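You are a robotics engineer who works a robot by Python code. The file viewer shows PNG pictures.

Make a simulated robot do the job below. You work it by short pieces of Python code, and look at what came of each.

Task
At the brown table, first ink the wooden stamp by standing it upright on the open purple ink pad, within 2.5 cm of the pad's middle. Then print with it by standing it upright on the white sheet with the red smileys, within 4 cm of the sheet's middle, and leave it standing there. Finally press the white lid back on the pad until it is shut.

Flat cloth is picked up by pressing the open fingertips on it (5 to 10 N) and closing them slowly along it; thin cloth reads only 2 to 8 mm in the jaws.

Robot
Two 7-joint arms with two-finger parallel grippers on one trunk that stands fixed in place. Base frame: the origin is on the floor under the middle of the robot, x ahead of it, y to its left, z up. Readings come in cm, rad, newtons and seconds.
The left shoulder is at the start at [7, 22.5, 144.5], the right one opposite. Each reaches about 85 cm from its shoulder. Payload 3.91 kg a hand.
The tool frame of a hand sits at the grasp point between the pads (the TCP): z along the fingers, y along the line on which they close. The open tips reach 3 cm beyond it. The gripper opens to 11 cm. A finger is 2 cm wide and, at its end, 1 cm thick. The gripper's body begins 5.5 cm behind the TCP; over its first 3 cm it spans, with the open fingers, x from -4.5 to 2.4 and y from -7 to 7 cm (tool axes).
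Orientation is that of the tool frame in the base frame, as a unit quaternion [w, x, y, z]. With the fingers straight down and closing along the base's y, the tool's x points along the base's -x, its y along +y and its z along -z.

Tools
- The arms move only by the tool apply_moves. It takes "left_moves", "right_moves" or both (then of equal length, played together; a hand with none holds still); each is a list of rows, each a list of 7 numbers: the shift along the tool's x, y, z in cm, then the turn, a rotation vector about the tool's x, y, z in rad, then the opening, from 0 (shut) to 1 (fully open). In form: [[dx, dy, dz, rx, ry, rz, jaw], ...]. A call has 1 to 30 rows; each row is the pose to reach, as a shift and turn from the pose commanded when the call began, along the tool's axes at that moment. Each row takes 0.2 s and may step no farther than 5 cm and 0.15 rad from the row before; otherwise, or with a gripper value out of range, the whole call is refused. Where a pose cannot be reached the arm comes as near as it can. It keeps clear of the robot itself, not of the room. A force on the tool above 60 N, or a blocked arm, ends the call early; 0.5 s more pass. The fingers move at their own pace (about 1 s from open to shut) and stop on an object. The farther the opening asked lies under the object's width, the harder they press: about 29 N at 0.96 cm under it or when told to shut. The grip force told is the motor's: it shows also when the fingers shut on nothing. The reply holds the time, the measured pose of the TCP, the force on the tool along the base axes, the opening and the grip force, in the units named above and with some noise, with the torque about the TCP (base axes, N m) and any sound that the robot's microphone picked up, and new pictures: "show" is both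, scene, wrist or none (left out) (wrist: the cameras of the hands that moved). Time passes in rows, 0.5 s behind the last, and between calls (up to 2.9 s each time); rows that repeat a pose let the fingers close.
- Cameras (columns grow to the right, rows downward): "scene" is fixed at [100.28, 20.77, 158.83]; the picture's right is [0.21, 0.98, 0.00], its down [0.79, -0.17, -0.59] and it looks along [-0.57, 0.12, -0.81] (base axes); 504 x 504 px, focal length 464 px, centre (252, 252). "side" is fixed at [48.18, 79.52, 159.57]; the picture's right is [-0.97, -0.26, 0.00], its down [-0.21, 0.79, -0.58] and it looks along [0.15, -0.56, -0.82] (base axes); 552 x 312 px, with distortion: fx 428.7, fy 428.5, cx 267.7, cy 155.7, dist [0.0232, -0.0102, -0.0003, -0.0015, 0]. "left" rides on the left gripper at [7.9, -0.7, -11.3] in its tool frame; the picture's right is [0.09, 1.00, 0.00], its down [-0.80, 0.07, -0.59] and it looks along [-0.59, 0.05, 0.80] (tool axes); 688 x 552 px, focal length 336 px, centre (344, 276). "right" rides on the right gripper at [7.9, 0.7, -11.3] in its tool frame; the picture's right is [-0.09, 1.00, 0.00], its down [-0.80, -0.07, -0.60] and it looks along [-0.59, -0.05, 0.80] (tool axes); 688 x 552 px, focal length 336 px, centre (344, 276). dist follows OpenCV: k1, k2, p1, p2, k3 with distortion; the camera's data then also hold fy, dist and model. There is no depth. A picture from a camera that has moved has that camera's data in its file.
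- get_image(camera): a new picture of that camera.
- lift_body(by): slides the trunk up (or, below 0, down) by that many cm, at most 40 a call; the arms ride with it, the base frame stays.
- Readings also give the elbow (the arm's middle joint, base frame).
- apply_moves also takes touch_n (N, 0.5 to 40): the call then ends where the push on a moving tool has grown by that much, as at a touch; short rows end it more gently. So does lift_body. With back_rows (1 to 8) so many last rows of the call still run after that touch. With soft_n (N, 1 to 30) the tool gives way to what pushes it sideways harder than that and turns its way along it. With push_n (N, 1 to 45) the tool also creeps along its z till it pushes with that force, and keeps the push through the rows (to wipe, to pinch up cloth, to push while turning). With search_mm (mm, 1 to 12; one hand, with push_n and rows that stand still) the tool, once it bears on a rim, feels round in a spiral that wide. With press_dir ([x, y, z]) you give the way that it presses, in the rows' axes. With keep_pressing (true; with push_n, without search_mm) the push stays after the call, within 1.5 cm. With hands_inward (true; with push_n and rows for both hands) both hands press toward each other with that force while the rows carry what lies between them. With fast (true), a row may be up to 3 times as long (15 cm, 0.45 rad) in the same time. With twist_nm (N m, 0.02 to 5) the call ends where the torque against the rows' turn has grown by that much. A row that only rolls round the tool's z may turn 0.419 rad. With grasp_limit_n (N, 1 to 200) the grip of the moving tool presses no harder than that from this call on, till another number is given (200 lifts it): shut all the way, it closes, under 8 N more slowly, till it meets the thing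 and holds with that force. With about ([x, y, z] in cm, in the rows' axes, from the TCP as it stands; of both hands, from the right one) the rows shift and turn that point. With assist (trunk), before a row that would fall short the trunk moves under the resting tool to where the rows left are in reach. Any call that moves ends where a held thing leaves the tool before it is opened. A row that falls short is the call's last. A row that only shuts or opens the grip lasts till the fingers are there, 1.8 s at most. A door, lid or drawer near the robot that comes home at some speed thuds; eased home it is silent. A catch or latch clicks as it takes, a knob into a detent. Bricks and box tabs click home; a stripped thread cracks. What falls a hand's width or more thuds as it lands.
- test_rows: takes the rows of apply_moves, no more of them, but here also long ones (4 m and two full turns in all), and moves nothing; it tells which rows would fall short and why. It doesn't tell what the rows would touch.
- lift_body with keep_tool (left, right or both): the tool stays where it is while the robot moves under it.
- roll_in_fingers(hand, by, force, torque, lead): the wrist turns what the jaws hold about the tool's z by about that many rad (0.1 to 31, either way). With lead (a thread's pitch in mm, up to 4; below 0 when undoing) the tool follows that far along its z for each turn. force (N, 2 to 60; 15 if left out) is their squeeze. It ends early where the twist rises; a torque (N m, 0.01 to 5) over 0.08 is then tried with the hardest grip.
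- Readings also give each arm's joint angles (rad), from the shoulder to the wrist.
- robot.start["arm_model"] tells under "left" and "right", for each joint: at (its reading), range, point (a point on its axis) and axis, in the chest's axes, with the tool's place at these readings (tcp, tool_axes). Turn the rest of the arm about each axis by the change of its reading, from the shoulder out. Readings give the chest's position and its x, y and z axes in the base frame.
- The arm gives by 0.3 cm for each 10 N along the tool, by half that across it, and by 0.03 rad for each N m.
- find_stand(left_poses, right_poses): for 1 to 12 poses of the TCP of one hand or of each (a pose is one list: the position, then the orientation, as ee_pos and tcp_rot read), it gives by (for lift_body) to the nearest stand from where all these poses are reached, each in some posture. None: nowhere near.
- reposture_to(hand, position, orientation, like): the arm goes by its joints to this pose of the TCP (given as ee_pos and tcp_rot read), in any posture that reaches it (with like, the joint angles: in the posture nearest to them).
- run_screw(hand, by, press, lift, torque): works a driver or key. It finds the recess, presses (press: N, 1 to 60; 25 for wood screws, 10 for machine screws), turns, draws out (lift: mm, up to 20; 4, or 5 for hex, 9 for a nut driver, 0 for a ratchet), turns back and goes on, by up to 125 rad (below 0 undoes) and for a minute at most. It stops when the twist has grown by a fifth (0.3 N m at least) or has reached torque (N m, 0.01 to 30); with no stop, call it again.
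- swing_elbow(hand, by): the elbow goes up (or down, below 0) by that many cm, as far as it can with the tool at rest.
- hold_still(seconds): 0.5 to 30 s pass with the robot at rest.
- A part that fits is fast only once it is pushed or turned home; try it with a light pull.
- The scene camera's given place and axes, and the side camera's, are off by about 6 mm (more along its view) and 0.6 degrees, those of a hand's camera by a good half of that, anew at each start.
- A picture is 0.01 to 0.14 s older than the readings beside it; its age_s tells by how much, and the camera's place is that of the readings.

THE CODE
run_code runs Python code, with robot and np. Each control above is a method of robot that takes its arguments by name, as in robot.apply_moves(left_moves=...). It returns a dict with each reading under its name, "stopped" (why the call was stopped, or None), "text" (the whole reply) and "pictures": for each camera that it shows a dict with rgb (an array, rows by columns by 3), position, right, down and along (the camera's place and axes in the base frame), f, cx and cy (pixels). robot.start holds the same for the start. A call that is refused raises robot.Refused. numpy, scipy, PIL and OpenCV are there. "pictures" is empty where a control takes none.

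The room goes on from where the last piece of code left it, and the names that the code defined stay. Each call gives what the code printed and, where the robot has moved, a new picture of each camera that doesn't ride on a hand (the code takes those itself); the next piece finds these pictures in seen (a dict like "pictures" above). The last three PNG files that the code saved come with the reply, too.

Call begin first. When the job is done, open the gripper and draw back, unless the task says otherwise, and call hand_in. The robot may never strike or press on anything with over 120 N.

Request:
begin()

```text
The code runs in /workdir/runs/start0.
clock: 0.0
left_ee_pos: [32.05, 37.87, 105.55]
left_tcp_rot: [0.0, -0.001, 1.0, -0.001]
left_contact_force: [-0.1, 0.0, 0.7]
left_moment: [0.03, 0.01, 0.0]
left_gripper_width: 11.01
left_gripper_force: 0.1
left_joint angles: [0.518, 1.527, -0.958, 2.086, -1.199, -0.246, 2.07]
left_elbow: [9.45, 52.19, 142.43]
right_ee_pos: [44.47, 0.63, 107.26]
right_tcp_rot: [-0.001, -0.001, 1.0, 0.0]
right_contact_force: [0.0, -0.2, -0.2]
right_moment: [0.0, 0.0, 0.02]
right_gripper_width: 11.0
right_gripper_force: 0.0
right_joint angles: [0.213, -0.113, -0.562, 1.684, 0.056, -1.923, 0.518]
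right_elbow: [14.96, -17.98, 115.8]
trunk travel left (down, up): [-94.0, 0.0]
chest position: [0.35, 0.26, 144.46]
chest axes: [[1.0, 0.0004, -0.0028], [-0.0004, 1.0, -0.0021], [0.0028, 0.0021, 1.0]]
at 0 s; pictures: scene, side
```

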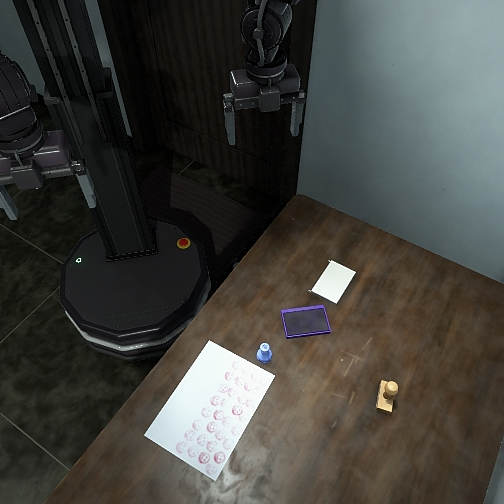

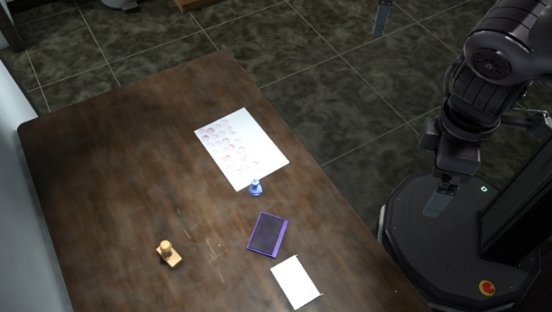

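```python
from PIL import Image
import cv2
print(robot.start.keys())
for k,v in robot.start.items():
    if k not in('pictures',): print(k, v)
for c,p in robot.start['pictures'].items():
    print(c,{k:(v if k!='rgb' else v.shape) for k,v in p.items()})
def save(p,name,crop=None,s=1):
    im=Image.fromarray(np.asarray(p['rgb']).astype(np.uint8))
    if crop: im=im.crop(crop)
    if s!=1: im=im.resize((int(im.width*s),int(im.height*s)),Image.BICUBIC)
    im.save(name)
L=robot.get_image(camera='left'); R=robot.get_image(camera='right')
print(L.keys())
```

```text
dict_keys(['stopped', 'text', 'clock', 'left_ee_pos', 'left_tcp_rot', 'left_contact_force', 'left_moment', 'left_gripper_width', 'left_gripper_force', 'left_joint angles', 'left_elbow', 'right_ee_pos', 'right_tcp_rot', 'right_contact_force', 'right_moment', 'right_gripper_width', 'right_gripper_force', 'right_joint angles', 'right_elbow', 'trunk travel left (down, up)', 'chest position', 'chest axes', 'pictures', 'arm_model'])
stopped None
text clock: 0.0
left_ee_pos: [32.05, 37.87, 105.55]
left_tcp_rot: [0.0, -0.001, 1.0, -0.001]
left_contact_force: [-0.1, 0.0, 0.7]
left_moment: [0.03, 0.01, 0.0]
left_gripper_width: 11.01
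left_gripper_force: 0.1
left_joint angles: [0.518, 1.527, -0.958, 2.086, -1.199, -0.246, 2.07]
left_elbow: [9.45, 52.19, 142.43]
right_ee_pos: [44.47, 0.63, 107.26]
right_tcp_rot: [-0.001, -0.001, 1.0, 0.0]
right_contact_force: [0.0, -0.2, -0.2]
right_moment: [0.0, 0.0, 0.02]
right_gripper_width: 11.0
right_gripper_force: 0.0
right_joint angles: [0.213, -0.113, -0.562, 1.684, 0.056, -1.923, 0.518]
right_elbow: [14.96, -17.98, 115.8]
trunk travel left (down, up): [-94.0, 0.0]
chest position: [0.35, 0.26, 144.46]
chest axes: [[1.0, 0.0004, -0.0028], [-0.0004, 1.0, -0.0021], [0.0028, 0.0021, 1.0]]
clock 0.0
left_ee_pos [32.05, 37.87, 105.55]
left_tcp_rot [0.0, -0.001, 1.0, -0.001]
left_contact_force [-0.1, 0.0, 0.7]
left_moment [0.03, 0.01, 0.0]
left_gripper_width 11.01
left_gripper_force 0.1
left_joint angles [0.518, 1.527, -0.958, 2.086, -1.199, -0.246, 2.07]
left_elbow [9.45, 52.19, 142.43]
right_ee_pos [44.47, 0.63, 107.26]
right_tcp_rot [-0.001, -0.001, 1.0, 0.0]
right_contact_force [0.0, -0.2, -0.2]
right_moment [0.0, 0.0, 0.02]
right_gripper_width 11.0
right_gripper_force 0.0
right_joint angles [0.213, -0.113, -0.562, 1.684, 0.056, -1.923, 0.518]
right_elbow [14.96, -17.98, 115.8]
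trunk travel left (down, up) [-94.0, 0.0]
chest position [0.35, 0.26, 144.46]
chest axes [[1.0, 0.0004, -0.0028], [-0.0004, 1.0, -0.0021], [0.0028, 0.0021, 1.0]]
arm_model {'left': {'at': [0.51906, 1.52716, -0.95871, 2.08637, -1.19852, -0.24644, 2.07048], 'range': [[-1.15192, 2.96706], [-0.40143, 2.56563], [-2.56563, 2.56563], [0.03491, 2.51327], [-1.46608, 1.46608], [-2.00713, 2.00713], [-3.00197, 3.00197]], 'point': [[6.59, 15.2, 0.07], [6.59, 22.2, 0.08], [6.78, 31.19, -0.24], [9.05, 52.1, -1.83], [32.13, 38.9, -12.28], [31.3, 37.31, -19.56], [31.33, 37.33, -25.06]], 'axis': [[0.0, -1.0, -0.0021], [0.8668, -0.001, 0.4986], [-0.0217, -0.9991, 0.0357], [-0.4232, -0.0231, -0.9057], [-0.4655, -0.8521, 0.2393], [-0.878, 0.4787, -0.0036], [-0.0055, -0.0024, 1.0]], 'slides': [False, False, False, False, False, False, False], 'tcp': [31.4, 37.36, -38.56], 'tool_axes': [[-1.0, -0.0006, -0.0055], [-0.0006, 1.0, 0.0024], [0.0055, 0.0024, -1.0]]}, 'right': {'at': [0.21293, -0.1131, -0.56165, 1.68442, 0.0555, -1.92283, 0.51889], 'range': [[-1.15192, 2.96706], [-0.40143, 2.56563], [-2.56563, 2.56563], [0.03491, 2.51327], [-1.46608, 1.46608], [-2.00713, 2.00713], [-3.00197, 3.00197]], 'point': [[6.59, -15.8, 0.01], [6.59, -22.8, -0.01], [8.5, -21.77, -8.74], [14.6, -18.3, -28.64], [37.57, -3.35, -20.55], [43.66, 0.13, -17.92], [43.69, 0.15, -23.42]], 'axis': [[0.0, -1.0, -0.0021], [-0.9768, 0.0004, -0.2142], [0.2128, 0.1149, -0.9703], [0.5407, -0.841, 0.019], [0.3037, 0.1741, -0.9367], [0.4964, -0.8681, -0.0004], [0.0047, 0.0032, -1.0]], 'slides': [False, False, False, False, False, False, False], 'tcp': [43.75, 0.19, -36.92], 'tool_axes': [[-1.0, -0.0004, -0.0047], [-0.0005, 1.0, 0.0032], [0.0047, 0.0032, -1.0]]}}
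scene {'position': array([100.28,  20.77, 158.83]), 'right': array([0.2052, 0.9787, 0.    ]), 'down': array([ 0.7921, -0.1661, -0.5873]), 'along': array([-0.5748,  0.1205, -0.8094]), 'f': 464.3, 'cx': 252.0, 'cy': 252.0, 'age_s': 0.114, 'rgb': (504, 504, 3)}
right {'position': array([ 36.53,   1.35, 118.52]), 'right': array([ 0.0868,  0.9962, -0.0026]), 'down': array([ 0.8017, -0.0683,  0.5939]), 'along': array([ 0.5914, -0.0536, -0.8045]), 'f': 336.5, 'cx': 344.0, 'cy': 276.0, 'age_s': 0.121, 'rgb': (552, 688, 3)}
left {'position': array([ 24.22,  37.16, 116.87]), 'right': array([-8.86e-02,  9.96e-01, -4.00e-04]), 'down': array([0.8015, 0.0716, 0.5937]), 'along': array([ 0.5914,  0.0523, -0.8046]), 'f': 336.5, 'cx': 344.0, 'cy': 276.0, 'age_s': 0.107, 'rgb': (552, 688, 3)}
side {'position': array([ 48.18,  79.52, 159.57]), 'right': array([-0.9664, -0.2569,  0.    ]), 'down': array([-0.2102,  0.7906, -0.5751]), 'along': array([ 0.1478, -0.5558, -0.8181]), 'f': 428.7, 'cx': 267.7, 'cy': 155.7, 'fy': 428.5, 'dist': array([ 0.0232, -0.0102, -0.0003, -0.0015,  0.    ]), 'model': 'radial', 'age_s': 0.102, 'rgb': (312, 552, 3)}
dict_keys(['stopped', 'text', 'taken', 'pictures'])
at 0 s; pictures: none, as the robot has not moved
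```

```python
print(L['text'],L['taken'])
pl=L['pictures']['left']; pr=R['pictures']['right']
save(pl,'l0.png'); save(pr,'r0.png'); 
sc=robot.start['pictures']['scene']; sd=robot.start['pictures']['side']
save(sc,'sc0.png',crop=(220,230,440,450),s=4)
```

```text
taken
at 0 s; pictures: l0.png, r0.png, sc0.png
```

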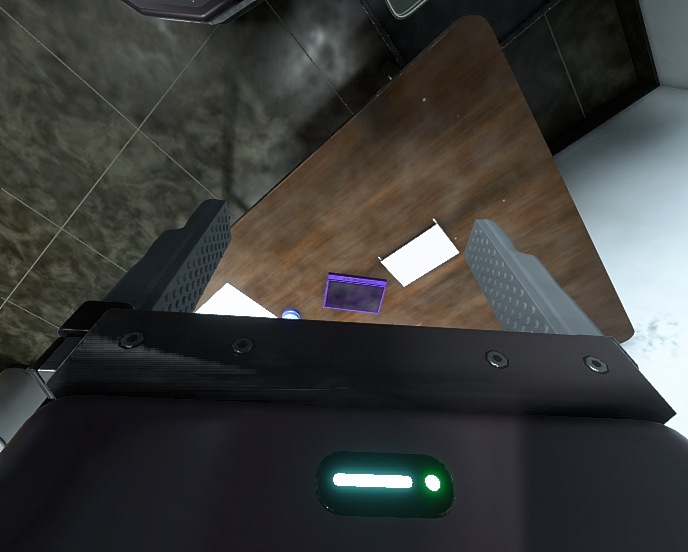

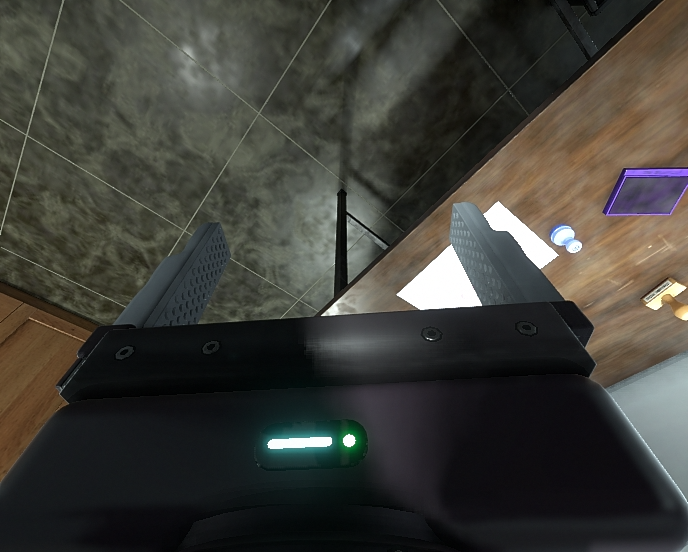

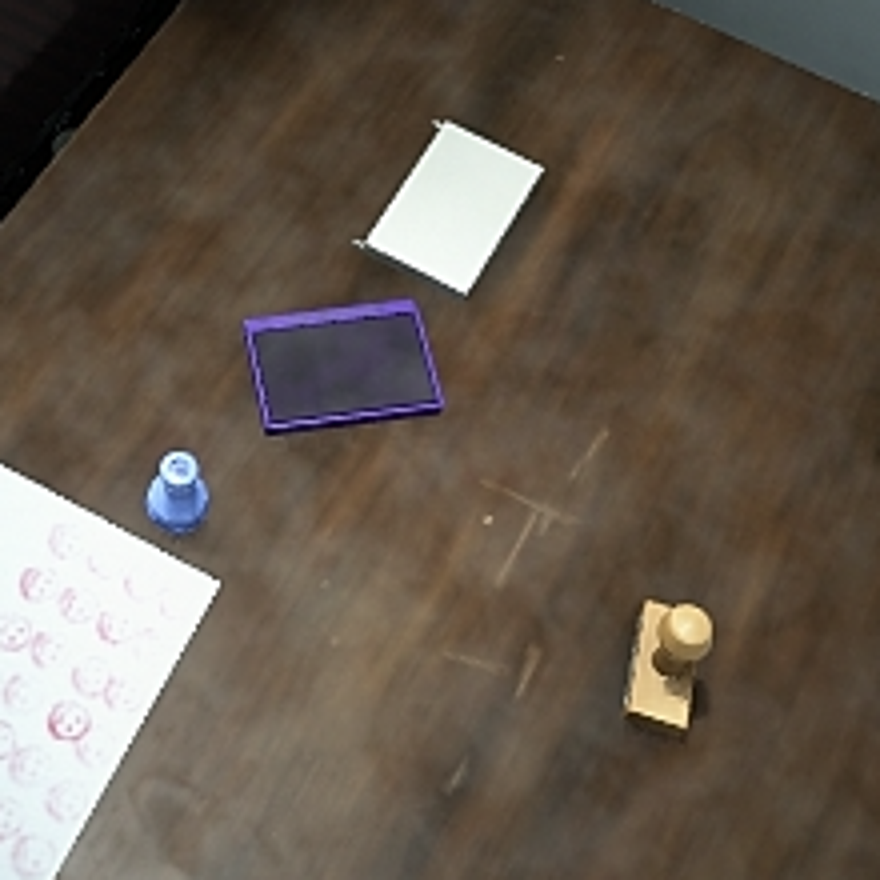

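```python
from scipy.spatial.transform import Rotation as Rot
np.set_printoptions(precision=3,suppress=True)
def ray(p,u,v):
    if 'dist' in p:
        K=np.array([[p['f'],0,p['cx']],[0,p.get('fy',p['f']),p['cy']],[0,0,1]])
        x,y=cv2.undistortPoints(np.array([[[u,v]]],float),K,np.array(p['dist']))[0,0]
    else:
        x=(u-p['cx'])/p['f']; y=(v-p['cy'])/p['f']
    d=np.array(p['along'])+x*np.array(p['right'])+y*np.array(p['down'])
    return np.array(p['position'],float),d/np.linalg.norm(d)
def onz(p,u,v,z):
    o,d=ray(p,u,v); return o+d*(z-o[2])/d[2]
def proj(p,X):
    X=np.asarray(X,float)-np.array(p['position'])
    a=X@np.array(p['along']); x=X@np.array(p['right'])/a; y=X@np.array(p['down'])/a
    if 'dist' in p:
        k1,k2,p1,p2,k3=p['dist']; r2=x*x+y*y; g=1+k1*r2+k2*r2*r2
        x,y=x*g+2*p1*x*y+p2*(r2+2*x*x), y*g+p1*(r2+2*y*y)+2*p2*x*y
    return np.stack([p['cx']+p['f']*x,p['cy']+p.get('fy',p['f'])*y],-1)
def tri(obs):
    A=np.zeros((3,3));b=np.zeros(3)
    rs=[ray(*o) for o in obs]
    for o,d in rs:
        M=np.eye(3)-np.outer(d,d);A+=M;b+=M@o
    X=np.linalg.solve(A,b)
    return X,[round(float(np.linalg.norm(np.cross(X-o,d))),2) for o,d in rs]
print('sheet c1',tri([(sc,210,341),(sd,289.5,161),(pr,498.5,201.5),(pl,228,284)]))
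print('sheet c2',tri([(sc,274.7,375.5),(sd,236,191),(pr,558,256)]))
print('sheet c3',tri([(sc,216,480),(sd,194,131)]))
print('sheet c4',tri([(sc,145,435),(sd,244.5,108),(pr,397,294)]))
print('lid',tri([(sc,331,260.3),(sd,320,295),(pl,436,223)]))
print('lid',tri([(sc,356,272),(sd,296,310),(pl,459,252)]))
print('lid',tri([(sc,336.5,303.5),(sd,270.5,270),(pl,404.5,287)]))
print('lid',tri([(sc,311.5,291),(sd,295,255.5),(pl,381,260)]))
print('pad',tri([(sc,281,310),(sd,261,212),(pl,329,273),(pr,624,169)]))
print('pad',tri([(sc,323.5,305),(sd,275,258),(pl,386,279)]))
print('knob',tri([(sc,391.5,387.5),(sd,164.5,246.5),(pr,683,312)]))
print('blue',tri([(sc,264.5,347),(sd,255,183),(pr,574,246)]))
save(sd,'sd0.png',crop=(140,160,340,312),s=5)
```

```text
sheet c1 (array([58.768, 21.203, 73.423]), [0.69, 0.56, 0.5, 0.56])
sheet c2 (array([68.598, 32.269, 73.193]), [0.54, 0.29, 0.44])
sheet c3 (array([84.356, 17.809, 72.538]), [0.09, 0.09])
sheet c4 (array([74.399,  6.957, 72.886]), [0.39, 0.52, 0.38])
lid (array([45.188, 51.272, 73.553]), [0.92, 0.29, 0.95])
lid (array([49.334, 55.58 , 74.014]), [1.03, 0.48, 1.09])
lid (array([56.272, 48.918, 74.136]), [1.01, 0.58, 1.0])
lid (array([52.026, 44.56 , 73.602]), [0.79, 0.48, 0.86])
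pad (array([57.014, 37.028, 73.782]), [1.46, 4.11, 1.32, 2.05])
pad (array([55.829, 46.058, 73.383]), [0.69, 0.33, 0.75])
knob (array([77.121, 51.155, 78.767]), [0.48, 0.24, 0.37])
blue (array([64.193, 31.255, 77.124]), [0.61, 0.34, 0.49])
at 0 s; pictures: sd0.png
```

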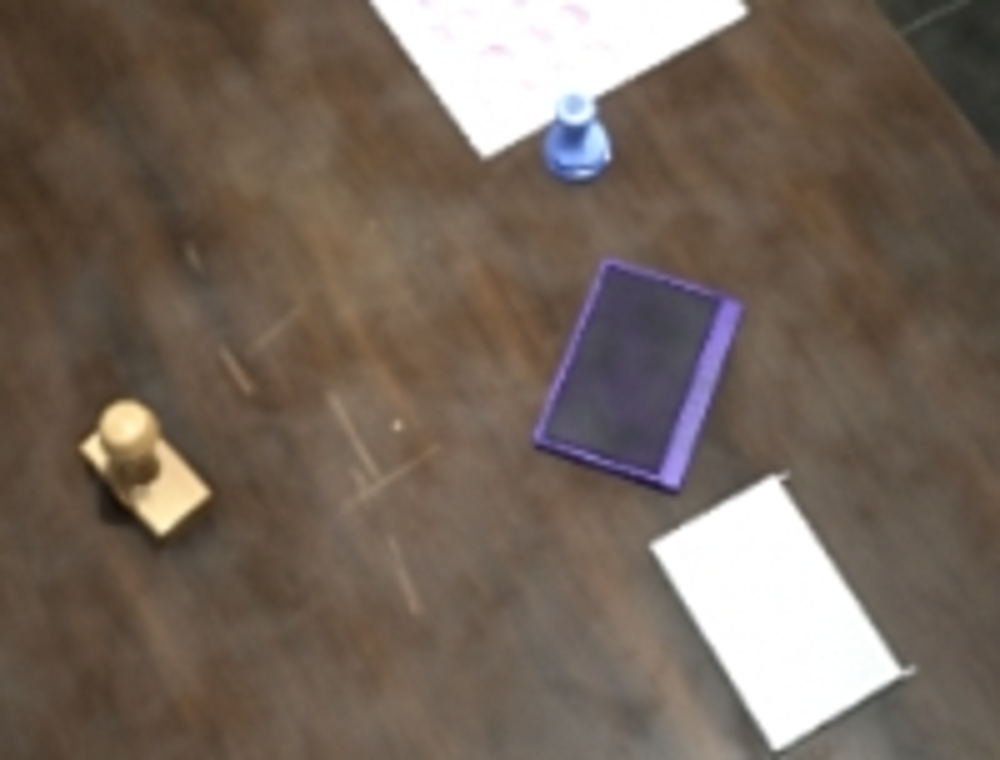

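```python
for n,uv in dict(corner=(301,195),edge=(45,504),edge2=(504,283),e3=(490,504),e4=(504,450)).items(): print(n,onz(sc,*uv,73))
for n,uv in dict(c1=(228,48),c2=(20,122),c3=(72,312),c4=(432,312)).items(): print(n,onz(sd,*uv,73))
for n,uv in dict(c1=(475,12),c2=(636,342),floorwall1=(556,155),).items(): print(n,onz(pl,*uv,73))
print('wall foot',onz(pl,556,155,0),onz(pl,660,86,0),onz(pl,688,90,0),onz(pl,645,0,0))
def q_of(Rm):
    x,y,z,w=Rot.from_matrix(Rm).as_quat(); return [w,x,y,z]
def R_of(q): return Rot.from_quat([q[1],q[2],q[3],q[0]]).as_matrix()
def Rtool(yaw,tilt,flip=False):
    # fingers lean 'tilt' from straight down toward heading yaw. flip: camera on far/top side
    yaw=np.radians(yaw);tilt=np.radians(tilt)
    h=np.array([np.cos(yaw),np.sin(yaw),0]);l=np.array([-np.sin(yaw),np.cos(yaw),0])
    z=h*np.sin(tilt)+np.array([0,0,-np.cos(tilt)])
    y=-l if flip else l
    return np.stack([np.cross(y,z),y,z],1)
for tilt in (0,30,45,55,65,75):
  for flip in (False,True):
    r=robot.find_stand(left_poses=[[77,51,78]+q_of(Rtool(22,tilt,flip)),[77,51,84]+q_of(Rtool(22,tilt,flip))])
    print(tilt,flip,r['text'])
```

```text
corner [24.568 49.195 73.   ]
edge [ 82.297 -10.117  73.   ]
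edge2 [58.757 85.561 73.   ]
e3 [97.26  61.247 73.   ]
e4 [90.106 67.81  73.   ]
c1 [ 85.401 -14.311  73.   ]
c2 [128.496  26.87   73.   ]
c3 [91.112 66.587 73.   ]
c4 [23.082 48.607 73.   ]
c1 [21.737 50.415 73.   ]
c2 [67.021 96.458 73.   ]
floorwall1 [34.877 65.336 73.   ]
wall foot [ 52.61  112.222   0.   ] [ 29.923 134.247   0.   ] [ 30.181 143.484  -0.   ] [ 11.08  117.174   0.   ]
0 False by: None
0 True by: None
30 False by: None
30 True by: None
45 False by: -50.0
45 True by: -50.0
55 False by: -50.0
55 True by: -50.0
65 False by: -50.0
65 True by: -50.0
75 False by: -60.0
75 True by: -60.0
at 0 s; pictures: scene, side
```

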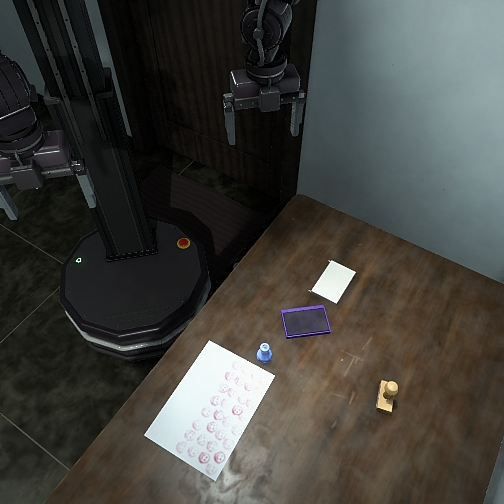

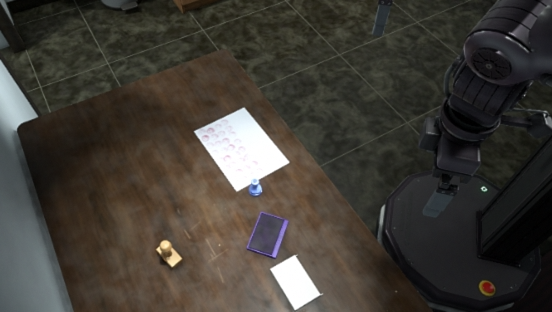

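```python
from scipy.optimize import least_squares
AM=robot.start['arm_model']
def fk(hand,q,dz=0.):
    m=AM[hand]; Rm=np.eye(3); t=np.zeros(3); pts=[]
    for i in range(7):
        a=np.array(m['axis'][i]);a=a/np.linalg.norm(a); p=np.array(m['point'][i])
        pts.append(Rm@p+t)
        Ri=Rot.from_rotvec(a*(q[i]-m['at'][i])).as_matrix()
        t=Rm@(p-Ri@p)+t; Rm=Rm@Ri
    c=np.array([0.35,0.26,144.46+dz])
    return Rm@np.array(m['tcp'])+t+c, Rm@np.array(m['tool_axes']).T, np.array(pts)+c
def ik(hand,P,Rm,dz,q0,w=0.05):
    rg=np.array(AM[hand]['range'])
    def f(q):
        p,r,_=fk(hand,q,dz)
        return np.r_[p-P,20*Rot.from_matrix(r@Rm.T).as_rotvec(),w*(q-q0)]
    s=least_squares(f,np.clip(q0,rg[:,0]+.06,rg[:,1]-.06),bounds=(rg[:,0]+.05,rg[:,1]-.05))
    return s.x,np.linalg.norm(s.fun[:6])
qL0=np.array(AM['left']['at']); qR0=np.array(AM['right']['at'])
print(fk('left',qL0)[0],fk('left',qL0)[2][3])
for dz in (-35,-42,-50):
  print('dz',dz)
  for name,P,Rm in [('lid',[50.6,50,76],Rtool(45,0)),('lid',[50.6,50,76],Rtool(-45,0)),('lid',[50.6,50,76],Rtool(135,0)),('pad',[59,41,77],Rtool(0,0)),('pad',[59,41,77],Rtool(90,0)),('pad',[59,41,77],Rtool(-90,0)),
     ('stamp50',[77,51,78],Rtool(22,50)),('stamp50f',[77,51,78],Rtool(22,50,True)),('stamp60f',[77,51,78],Rtool(22,60,True)),('stamp70f',[77,51,78],Rtool(22,70,True))]:
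    q,e=ik('left',np.array(P),Rm,dz,qL0)
    print(name,q,round(e,2),fk('left',q,dz)[2][3])
```

```text
[ 31.75  37.62 105.9 ] [  9.4   52.36 142.63]
dz -35
lid [ 1.393  1.087 -1.549  1.088 -1.416 -0.008  2.356] 0.0 [ 22.442  48.084 106.91 ]
lid [ 1.393  1.086 -1.549  1.088 -1.416 -0.008  0.785] 0.0 [ 22.445  48.082 106.91 ]
lid [ 0.507  0.228  0.625  1.359 -0.366 -1.924  2.051] 0.0 [22.478 30.455 85.078]
pad [ 1.499  0.722 -1.689  0.809 -1.416  0.077  1.667] 0.0 [ 30.694  40.798 107.704]
pad [ 1.442  0.304 -2.237  0.085 -1.416  0.722  2.952] 2.76 [ 35.644  29.962 104.671]
pad [ 1.499  0.722 -1.689  0.809 -1.416  0.077  0.096] 0.0 [ 30.692  40.801 107.704]
stamp50 [ 1.191  0.657 -1.237  0.532 -0.457 -0.286  1.511] 0.0 [ 30.336  39.305 101.013]
stamp50f [ 1.538  0.554 -2.516  0.597 -0.253  0.052 -0.6  ] 0.0 [ 33.008  37.25  107.163]
stamp60f [ 1.532  0.61  -2.516  0.72  -0.113 -0.19  -0.616] 0.0 [ 32.133  38.679 107.05 ]
stamp70f [ 1.473  0.624 -2.516  0.742  0.047 -0.383 -0.646] 0.0 [ 31.701  39.051 105.594]
dz -42
lid [ 1.861  1.084 -2.051  1.19  -1.416  0.209  2.446] 0.0 [ 22.156  48.128 106.218]
lid [ 1.861  1.083 -2.051  1.19  -1.416  0.209  0.876] 0.0 [ 22.159  48.126 106.218]
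lid [ 0.496  0.291  0.488  1.489  0.001 -1.957  1.793] 2.64 [22.093 32.03  78.405]
pad [ 1.779  0.722 -2.021  0.927 -1.416  0.314  1.764] 0.0 [ 30.297  40.93  106.696]
pad [ 1.633  0.359 -2.516  0.278 -1.416  0.982  2.952] 4.33 [ 35.484  31.901 102.802]
pad [ 1.779  0.722 -2.021  0.927 -1.416  0.313  0.193] 0.0 [ 30.295  40.932 106.697]
stamp50 [ 1.262  0.751 -1.16   0.697 -0.6   -0.395  1.515] 0.0 [29.277 41.616 96.379]
stamp50f [ 1.713  0.652 -2.406  0.76  -0.401  0.014 -0.749] 0.0 [ 31.548  39.601 104.682]
stamp60f [ 1.703  0.729 -2.398  0.898 -0.237 -0.215 -0.776] 0.0 [ 30.2    41.432 104.266]
stamp70f [ 1.692  0.726 -2.516  0.952 -0.036 -0.394 -0.73 ] 0.0 [ 30.171  41.5   103.856]
dz -50
lid [ 2.259  0.97  -2.47   1.227 -1.416  0.449  2.477] 0.0 [ 21.807  46.476 104.846]
lid [ 2.258  0.97  -2.47   1.227 -1.416  0.449  0.906] 0.0 [ 21.81   46.474 104.846]
lid [ 1.734  0.718 -2.516  0.287 -1.416  1.121  2.952] 15.37 [30.255 41.303 96.847]
pad [ 2.048  0.637 -2.338  0.958 -1.416  0.577  1.789] 0.0 [ 29.742  39.113 104.874]
pad [ 1.915  0.483 -2.516  0.582 -1.416  0.918  2.952] 5.37 [ 32.994  35.329 102.26 ]
pad [ 2.048  0.637 -2.338  0.959 -1.416  0.577  0.218] 0.0 [ 29.74   39.115 104.875]
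stamp50 [ 1.384  0.78  -1.1    0.742 -0.763 -0.47   1.513] 0.0 [29.312 42.289 91.351]
stamp50f [ 1.844  0.711 -2.261  0.811 -0.586  0.004 -0.899] 0.0 [30.125 40.858 99.825]
stamp60f [ 1.786  0.843 -2.133  0.982 -0.432 -0.245 -0.997] 0.0 [27.891 43.721 98.138]
stamp70f [ 1.782  0.882 -2.233  1.078 -0.193 -0.393 -0.992] 0.0 [27.017 44.617 97.688]
at 0 s; pictures: none, as the robot has not moved
```

```python
S=dict(robot.start)
JAW={'left':1.0,'right':1.0}
def upd(r):
    for k,v in r.items():
        if k!='pictures': S[k]=v
    return r
def pose(hand): return np.array(S[hand+'_ee_pos'],float),R_of(S[hand+'_tcp_rot'])
def brief(r,hand='left'):
    print('t',r.get('clock'),'stop',r['stopped'],'|pos',r[hand+'_ee_pos'],'q',r[hand+'_tcp_rot'],'F',r[hand+'_contact_force'],'M',r[hand+'_moment'],'w',r[hand+'_gripper_width'],'gf',r[hand+'_gripper_force'],'elb',r[hand+'_elbow'],'j',r[hand+'_joint angles'],'chest',r['chest position'][2])
    for l in r['text'].split('\n'):
        if not l.startswith(('left_','right_','clock','chest','trunk travel')) and l.strip(): print('   >',l)
def rows_to(hand,P=None,Rm=None,jaw=None,step=2.5,astep=0.1,hold=0,ease=True):
    p0,R0=pose(hand)
    P=p0 if P is None else np.array(P,float); Rm=R0 if Rm is None else Rm
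    jaw=JAW[hand] if jaw is None else jaw
    d=R0.T@(P-p0); rv=Rot.from_matrix(R0.T@Rm).as_rotvec()
    k=1.5 if ease else 1
    n=max(1,int(np.ceil(k*max(np.linalg.norm(d)/step,np.linalg.norm(rv)/astep))))
    if n>30-hold: n=30-hold
    rows=[]
    for i in range(1,n+1):
        s=i/n
        if ease: s=s*s*(3-2*s)
        rows.append([float(x) for x in np.r_[d*s,rv*s,jaw]])
    return rows+[rows[-1]]*hold
def move(hand,P=None,Rm=None,jaw=None,step=3.5,astep=0.13,hold=0,ease=True,test=True,quiet=False,**kw):
    rows=rows_to(hand,P,Rm,jaw,step,astep,hold,ease)
    if test:
        t=robot.test_rows(**{hand+'_moves':rows})
        global lastt; lastt=t
        if not TESTOK(t):
            print('TEST:',t['text']); return None
    r=upd(robot.apply_moves(**{hand+'_moves':rows},**kw))
    if jaw is not None: JAW[hand]=jaw
    if not quiet: brief(r,hand)
    return r
t=robot.test_rows(right_moves=rows_to('right',[35,-22,110],step=3.5)); print({k:v for k,v in t.items() if k!='pictures'})
t=robot.test_rows(left_moves=rows_to('left',[85,40,105],step=3.5)); print({k:v for k,v in t.items() if k!='pictures'})
```

```text
{'stopped': None, 'text': "right hand would fall short: row 3, 4, 5, 6, 7, 8, 9, 10, 11 (row 3: the arm would meet the robot's body; short by 1.2 cm and 0.0 rad; another posture of the arm reaches the last pose; with assist the robot looks for a place from which the rows are in reach)", 'right hand would fall short': "row 3, 4, 5, 6, 7, 8, 9, 10, 11 (row 3: the arm would meet the robot's body; short by 1.2 cm and 0.0 rad; another posture of the arm reaches the last pose; with assist the robot looks for a place from which the rows are in reach)"}
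{'stopped': None, 'text': 'left hand would fall short: row 15, 16, 17, 18, 19, 20, 21, 22, 23 (row 15: the arm is stretched; short by 2.3 cm and 0.0 rad; no clear posture reaches the last pose from here; with assist the robot looks for a place from which the rows are in reach)', 'left hand would fall short': 'row 15, 16, 17, 18, 19, 20, 21, 22, 23 (row 15: the arm is stretched; short by 2.3 cm and 0.0 rad; no clear posture reaches the last pose from here; with assist the robot looks for a place from which the rows are in reach)'}
at 0 s; pictures: scene, side
```

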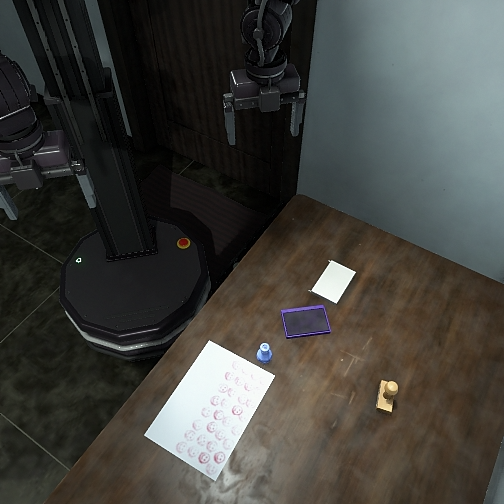

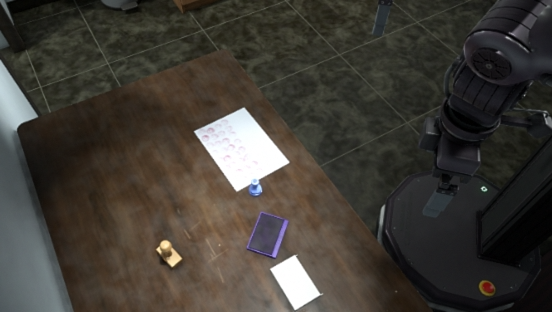

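```python
def TESTOK(t): return not any('would fall short' in k for k in t.keys())
for q0 in ([0.5,1.5,-0.96,2.0,-1.2,-0.25,2.0],[0.5,1.2,0.96,2.0,1.2,-0.25,-1.0],[0.5,1.2,0.96,2.0,1.2,0.25,-2.0],qR0):
    q,e=ik('right',np.array([45,-20,122]),Rtool(0,0),0,np.array(q0)); print(q,e,fk('right',q)[2][3])
t=robot.test_rows(right_moves=rows_to('right',[46,-12,115],step=3.5)); print(t['text'])
t=robot.test_rows(right_moves=rows_to('right',[46,-20,118],step=3.5)); print(t['text'])
```

```text
[ 1.953  0.8   -1.924  1.916 -1.416  0.225  2.656] 0.0005496158806424658 [ 27.815 -42.778 152.137]
[-0.756  2.516  0.766  2.22  -1.014  0.181 -2.952] 8.584310821899532 [ 25.167 -39.026 161.771]
[ 0.063 -0.002 -0.067  2.209  0.001 -1.957  0.067] 7.331187051513044 [ 10.893 -22.294 114.644]
[ 0.063 -0.002 -0.067  2.209  0.    -1.957  0.067] 7.331186940750416 [ 10.893 -22.29  114.644]
right hand would fall short: row 2, 3, 4, 5, 6, 7 (row 2: the arm would meet the robot's body; short by 1.7 cm and 0.0 rad; another posture of the arm reaches the last pose; with assist the robot looks for a place from which the rows are in reach)
right hand would fall short: row 2, 3, 4, 5, 6, 7, 8, 9, 10 (row 2: the arm would meet the robot's body; short by 1.8 cm and 0.0 rad; another posture of the arm reaches the last pose; with assist the robot looks for a place from which the rows are in reach)
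at 0 s; pictures: scene, side
```

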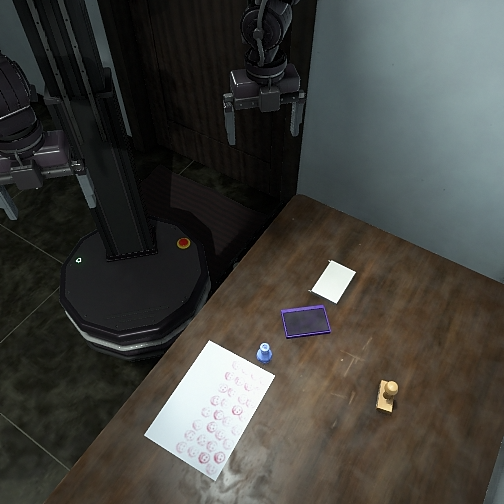

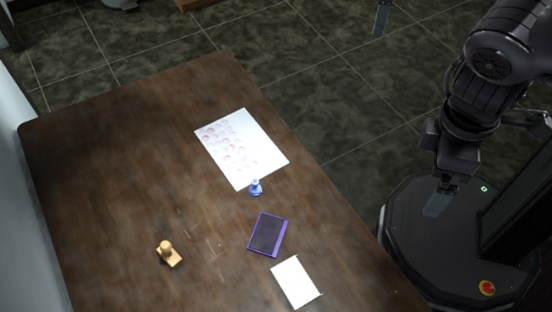

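```python
q,e=ik('right',np.array([45,-20,120]),Rtool(0,0),0,np.array([1.6,0.9,-1.6,1.9,-1.3,0.1,2.3])); print(q,e)
try:
    r=upd(robot.reposture_to(hand='right',position=[45,-20,120],orientation=[float(x) for x in q_of(Rtool(0,0))],like=[float(x) for x in q])); brief(r,'right')
except robot.Refused as ex: print('refused',ex)
```

```text
[ 1.87   0.809 -1.886  1.906 -1.416  0.164  2.648] 0.00013809289296598767
t 4.6 stop None |pos [45.06, -19.94, 119.94] q [0.0, -0.002, 1.0, 0.0] F [-0.3, 0.0, 0.1] M [0.02, 0.02, -0.02] w 11.0 gf 0.1 elb [27.87, -43.4, 150.83] j [1.915, 0.815, -1.923, 1.932, -1.395, 0.183, 2.66] chest 144.23
at 5 s; pictures: scene, side
```

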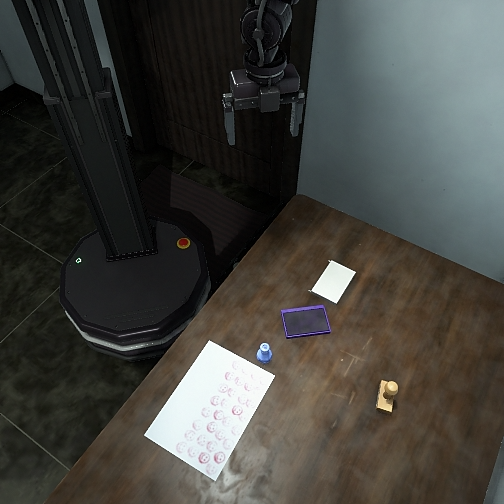

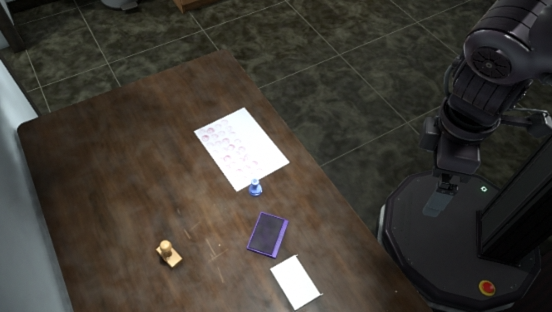

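```python
r=move('left',[48,45,112],Rtool(0,0))
if r:
    r=upd(robot.lift_body(by=-20)); brief(r)
    r=upd(robot.lift_body(by=-15,keep_tool='left')); brief(r)
PIC={}
def shot(name,cam='left',crop=None,s=1):
    p=robot.get_image(camera=cam)['pictures'][cam]; PIC[name]=p; save(p,name+'.png',crop,s); return p
shot('l1')
```

```text
t 7.2 stop None |pos [47.89, 44.75, 112.14] q [0.002, 0.0, 1.0, 0.001] F [0.2, -0.1, 0.5] M [-0.01, -0.01, 0.01] w 11.01 gf 0.1 elb [19.42, 49.54, 141.87] j [1.351, 1.204, -1.461, 1.442, -1.457, -0.07, 1.799] chest 144.52
   > left joints allow a turn about the tool's z of: [4.887, -1.222]
t 10.3 stop None |pos [47.83, 44.79, 92.35] q [0.002, 0.0, 1.0, 0.001] F [-0.9, -0.5, -0.2] M [-0.02, 0.0, -0.02] w 11.01 gf 0.0 elb [19.16, 49.9, 122.16] j [1.367, 1.204, -1.478, 1.44, -1.457, -0.065, 1.801] chest 124.54
t 13.1 stop None |pos [47.85, 44.58, 92.25] q [0.002, 0.0, 1.0, 0.001] F [-0.7, 0.9, -1.0] M [-0.01, 0.01, -0.01] w 11.01 gf 0.1 elb [18.38, 47.7, 120.55] j [2.426, 1.059, -2.471, 1.538, -1.463, 0.377, 1.892] chest 109.44
at 13 s; pictures: scene, side, l1.png
```

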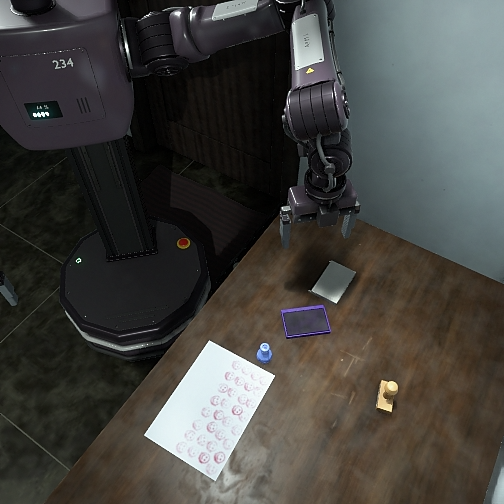

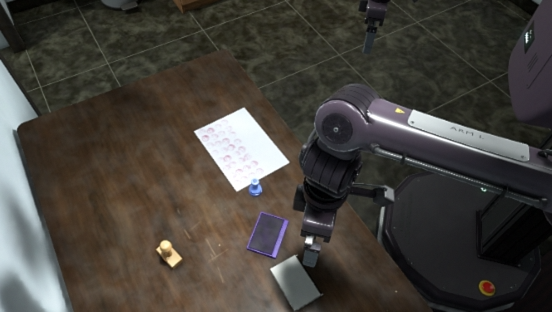

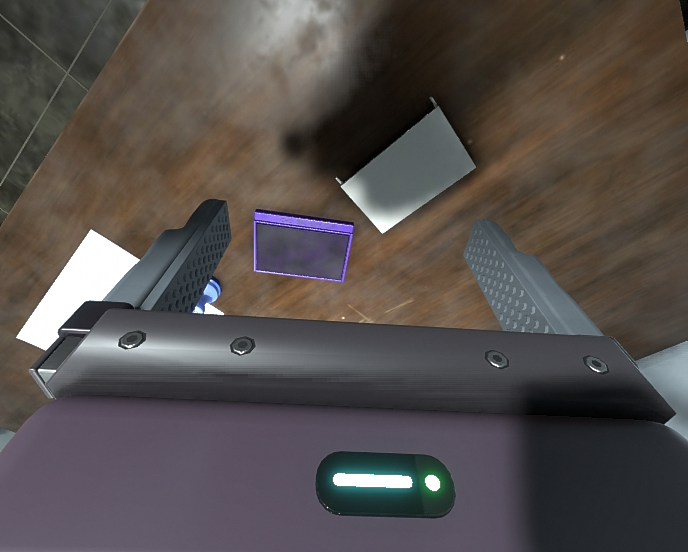

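```python
r=move('left',[52,49,82],Rtool(0,0)); shot('l2')
r=move('left',[58,42,82],Rtool(0,0)); shot('l3')
```

```text
t 14.7 stop None |pos [51.94, 49.05, 81.91] q [-0.001, 0.0, 1.0, -0.001] F [0.6, 0.0, -1.1] M [0.04, 0.01, -0.01] w 11.01 gf 0.1 elb [23.75, 46.89, 115.81] j [2.012, 0.995, -2.361, 1.227, -1.255, 0.358, 1.768] chest 109.47
   > left joints allow a turn about the tool's z of: [4.712, -1.222]
t 16.0 stop None |pos [57.95, 42.11, 82.03] q [-0.001, -0.001, 1.0, 0.0] F [1.0, 0.2, 0.3] M [0.0, 0.0, -0.03] w 11.01 gf 0.1 elb [29.17, 42.2, 115.24] j [1.888, 0.756, -2.271, 1.072, -1.25, 0.426, 1.878] chest 109.47
   > left joints allow a turn about the tool's z of: [4.887, -1.222]
at 16 s; pictures: scene, side, l2.png, l3.png
```

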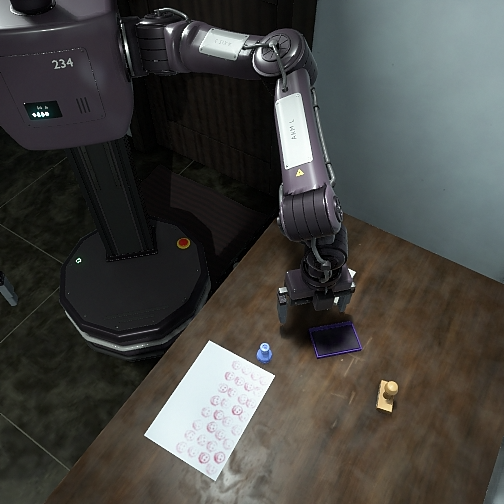

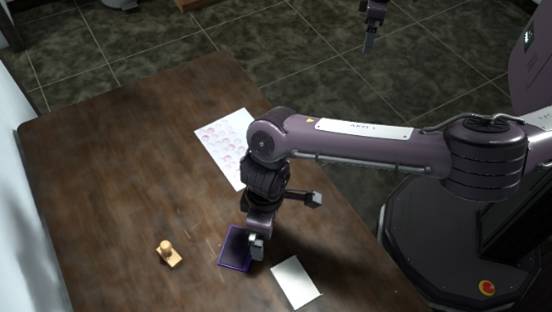

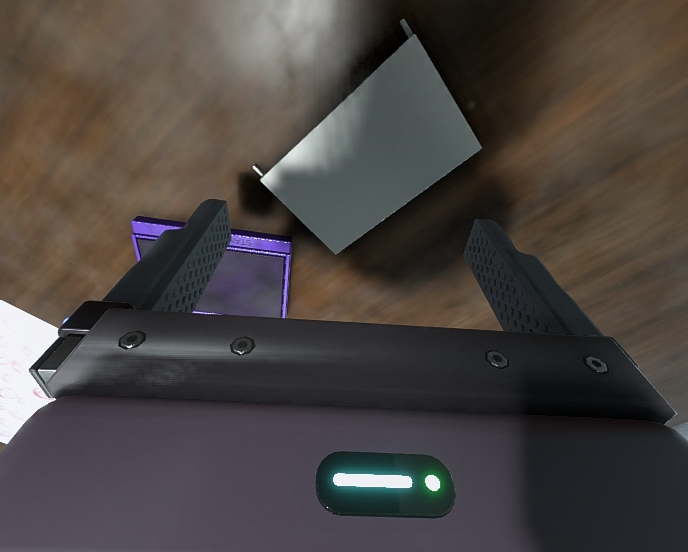

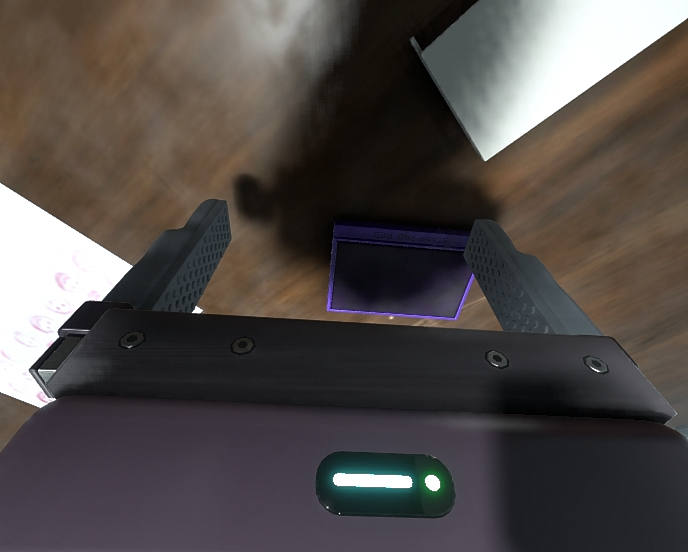

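```python
print('l1',[onz(PIC['l1'],*uv,74) for uv in [(255,210),(354,222),(345,281),(254,271)]])
print('l2',[onz(PIC['l2'],*uv,74) for uv in [(134,216),(292,236)]])
print('l3',[onz(PIC['l3'],*uv,74) for uv in [(333,223),(458,319),(328,310)]])
print('sc0',[onz(sc,*uv,74) for uv in [(281,310),(323.5,305),(330.5,332),(286.5,337)]])
s1=seen['scene']
print('sc1',[onz(s1,*uv,74) for uv in [(310,329),(354,323),(361,349),(317,357)]])
r=move('left',[55,46,92],Rtool(0,0))
r=upd(robot.hold_still(seconds=3)); brief(r)
shot('l4'); shot('s4','scene',crop=(220,230,440,450),s=4)
```

```text
l1 [array([55.048, 36.704, 74.   ]), array([55.506, 46.318, 74.   ]), array([62.888, 46.089, 74.   ]), array([62.368, 36.087, 74.   ])]
l2 [array([54.734, 36.052, 74.   ]), array([55.301, 45.952, 74.   ])]
l3 [array([60.398, 41.517, 74.   ]), array([68.001, 52.006, 74.   ]), array([67.939, 41.658, 74.   ])]
sc0 [array([55.784, 36.23 , 74.   ]), array([56.456, 45.186, 74.   ]), array([62.679, 44.745, 74.   ]), array([61.928, 35.833, 74.   ])]
sc1 [array([61.195, 40.903, 74.   ]), array([61.734, 50.025, 74.   ]), array([67.412, 49.489, 74.   ]), array([67.243, 40.573, 74.   ])]
t 17.3 stop None |pos [55.11, 45.99, 91.99] q [0.0, 0.0, 1.0, -0.001] F [-1.1, -0.6, -0.8] M [0.05, 0.02, -0.01] w 11.01 gf 0.1 elb [25.74, 43.88, 119.52] j [2.119, 0.846, -2.281, 1.096, -1.484, 0.44, 1.714] chest 109.47
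   > left joints allow a turn about the tool's z of: [4.712, -1.222]
t 20.3 stop None |pos [55.14, 45.99, 91.98] q [0.0, 0.0, 1.0, 0.0] F [-0.8, -0.2, 0.0] M [0.01, 0.01, -0.01] w 11.01 gf 0.0 elb [25.75, 43.71, 119.52] j [2.117, 0.843, -2.283, 1.093, -1.484, 0.442, 1.712] chest 109.47
at 20 s; pictures: scene, side, l4.png, s4.png
```

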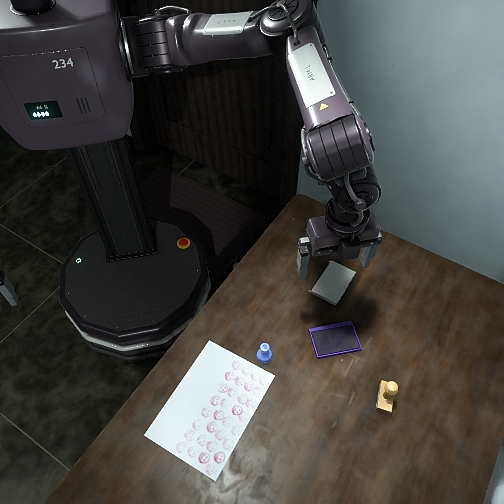

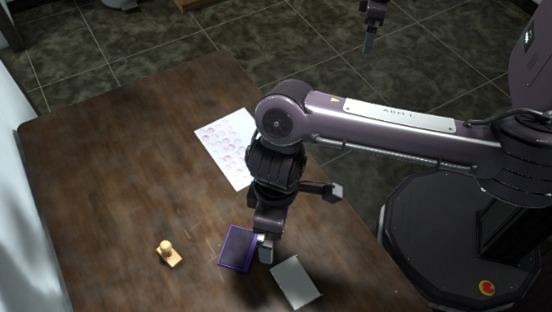

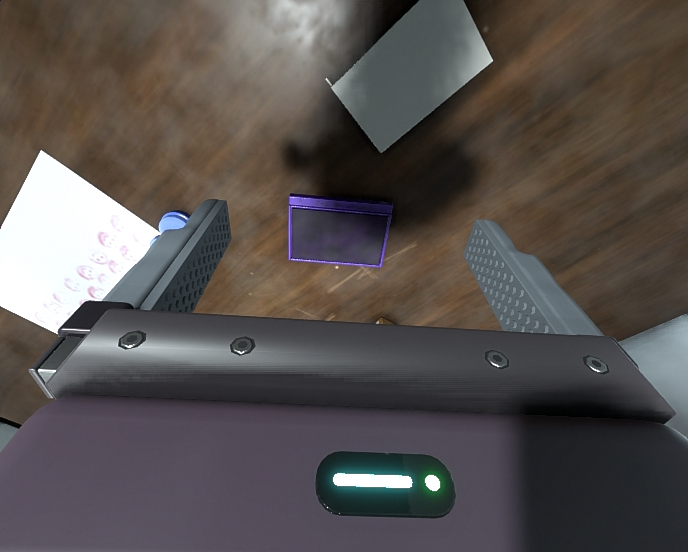

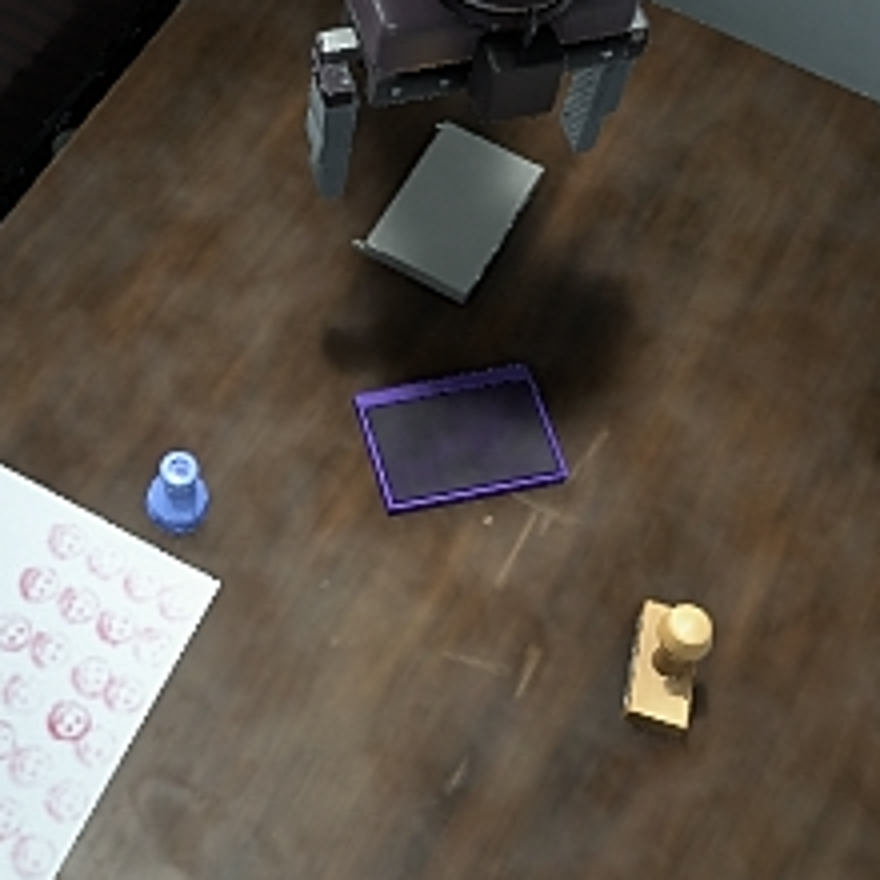

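```python
POSE={}
def shot(name,cam='left',crop=None,s=1,sv=True):
    p=robot.get_image(camera=cam)['pictures'][cam]; PIC[name]=p
    if cam in('left','right'): POSE[name]=pose(cam)
    if sv: save(p,name+'.png',crop,s)
    return p
def settle(t=0.5):
    return upd(robot.hold_still(seconds=t))
r=move('left',[66,46,88],Rtool(15,20)); settle(); shot('l5')
r=move('left',[70,48,86],Rtool(20,35)); settle(); shot('l6')
r=move('left',[66,43,86],Rtool(55,25)); settle(); shot('l7')
```

```text
t 22.0 stop None |pos [66.1, 45.95, 88.12] q [0.173, -0.126, 0.976, 0.025] F [-0.2, 0.2, -0.2] M [0.0, 0.04, -0.01] w 11.01 gf 0.0 elb [28.18, 42.77, 116.26] j [1.916, 0.806, -2.157, 1.002, -1.087, 0.213, 2.08] chest 109.73
   > left joints allow a turn about the tool's z of: [5.236, -1.047]
t 23.7 stop None |pos [69.86, 48.2, 85.85] q [0.295, -0.166, 0.94, 0.051] F [-0.7, -0.1, -0.3] M [0.0, 0.0, 0.0] w 11.01 gf 0.0 elb [27.21, 44.25, 113.56] j [1.817, 0.874, -2.112, 1.066, -0.819, -0.033, 2.18] chest 109.73
   > left joints allow a turn about the tool's z of: [5.411, -1.047]
t 26.2 stop None |pos [66.09, 42.73, 86.05] q [0.192, -0.451, 0.866, 0.099] F [-0.6, -0.4, 0.5] M [0.0, 0.0, 0.01] w 11.01 gf 0.1 elb [31.46, 39.5, 113.53] j [1.765, 0.665, -1.957, 0.958, -1.297, -0.138, 2.822] chest 109.73
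   > left joints allow a turn about the tool's z of: [6.109, -0.175]
at 27 s; pictures: scene, side, l5.png, l6.png, l7.png
```

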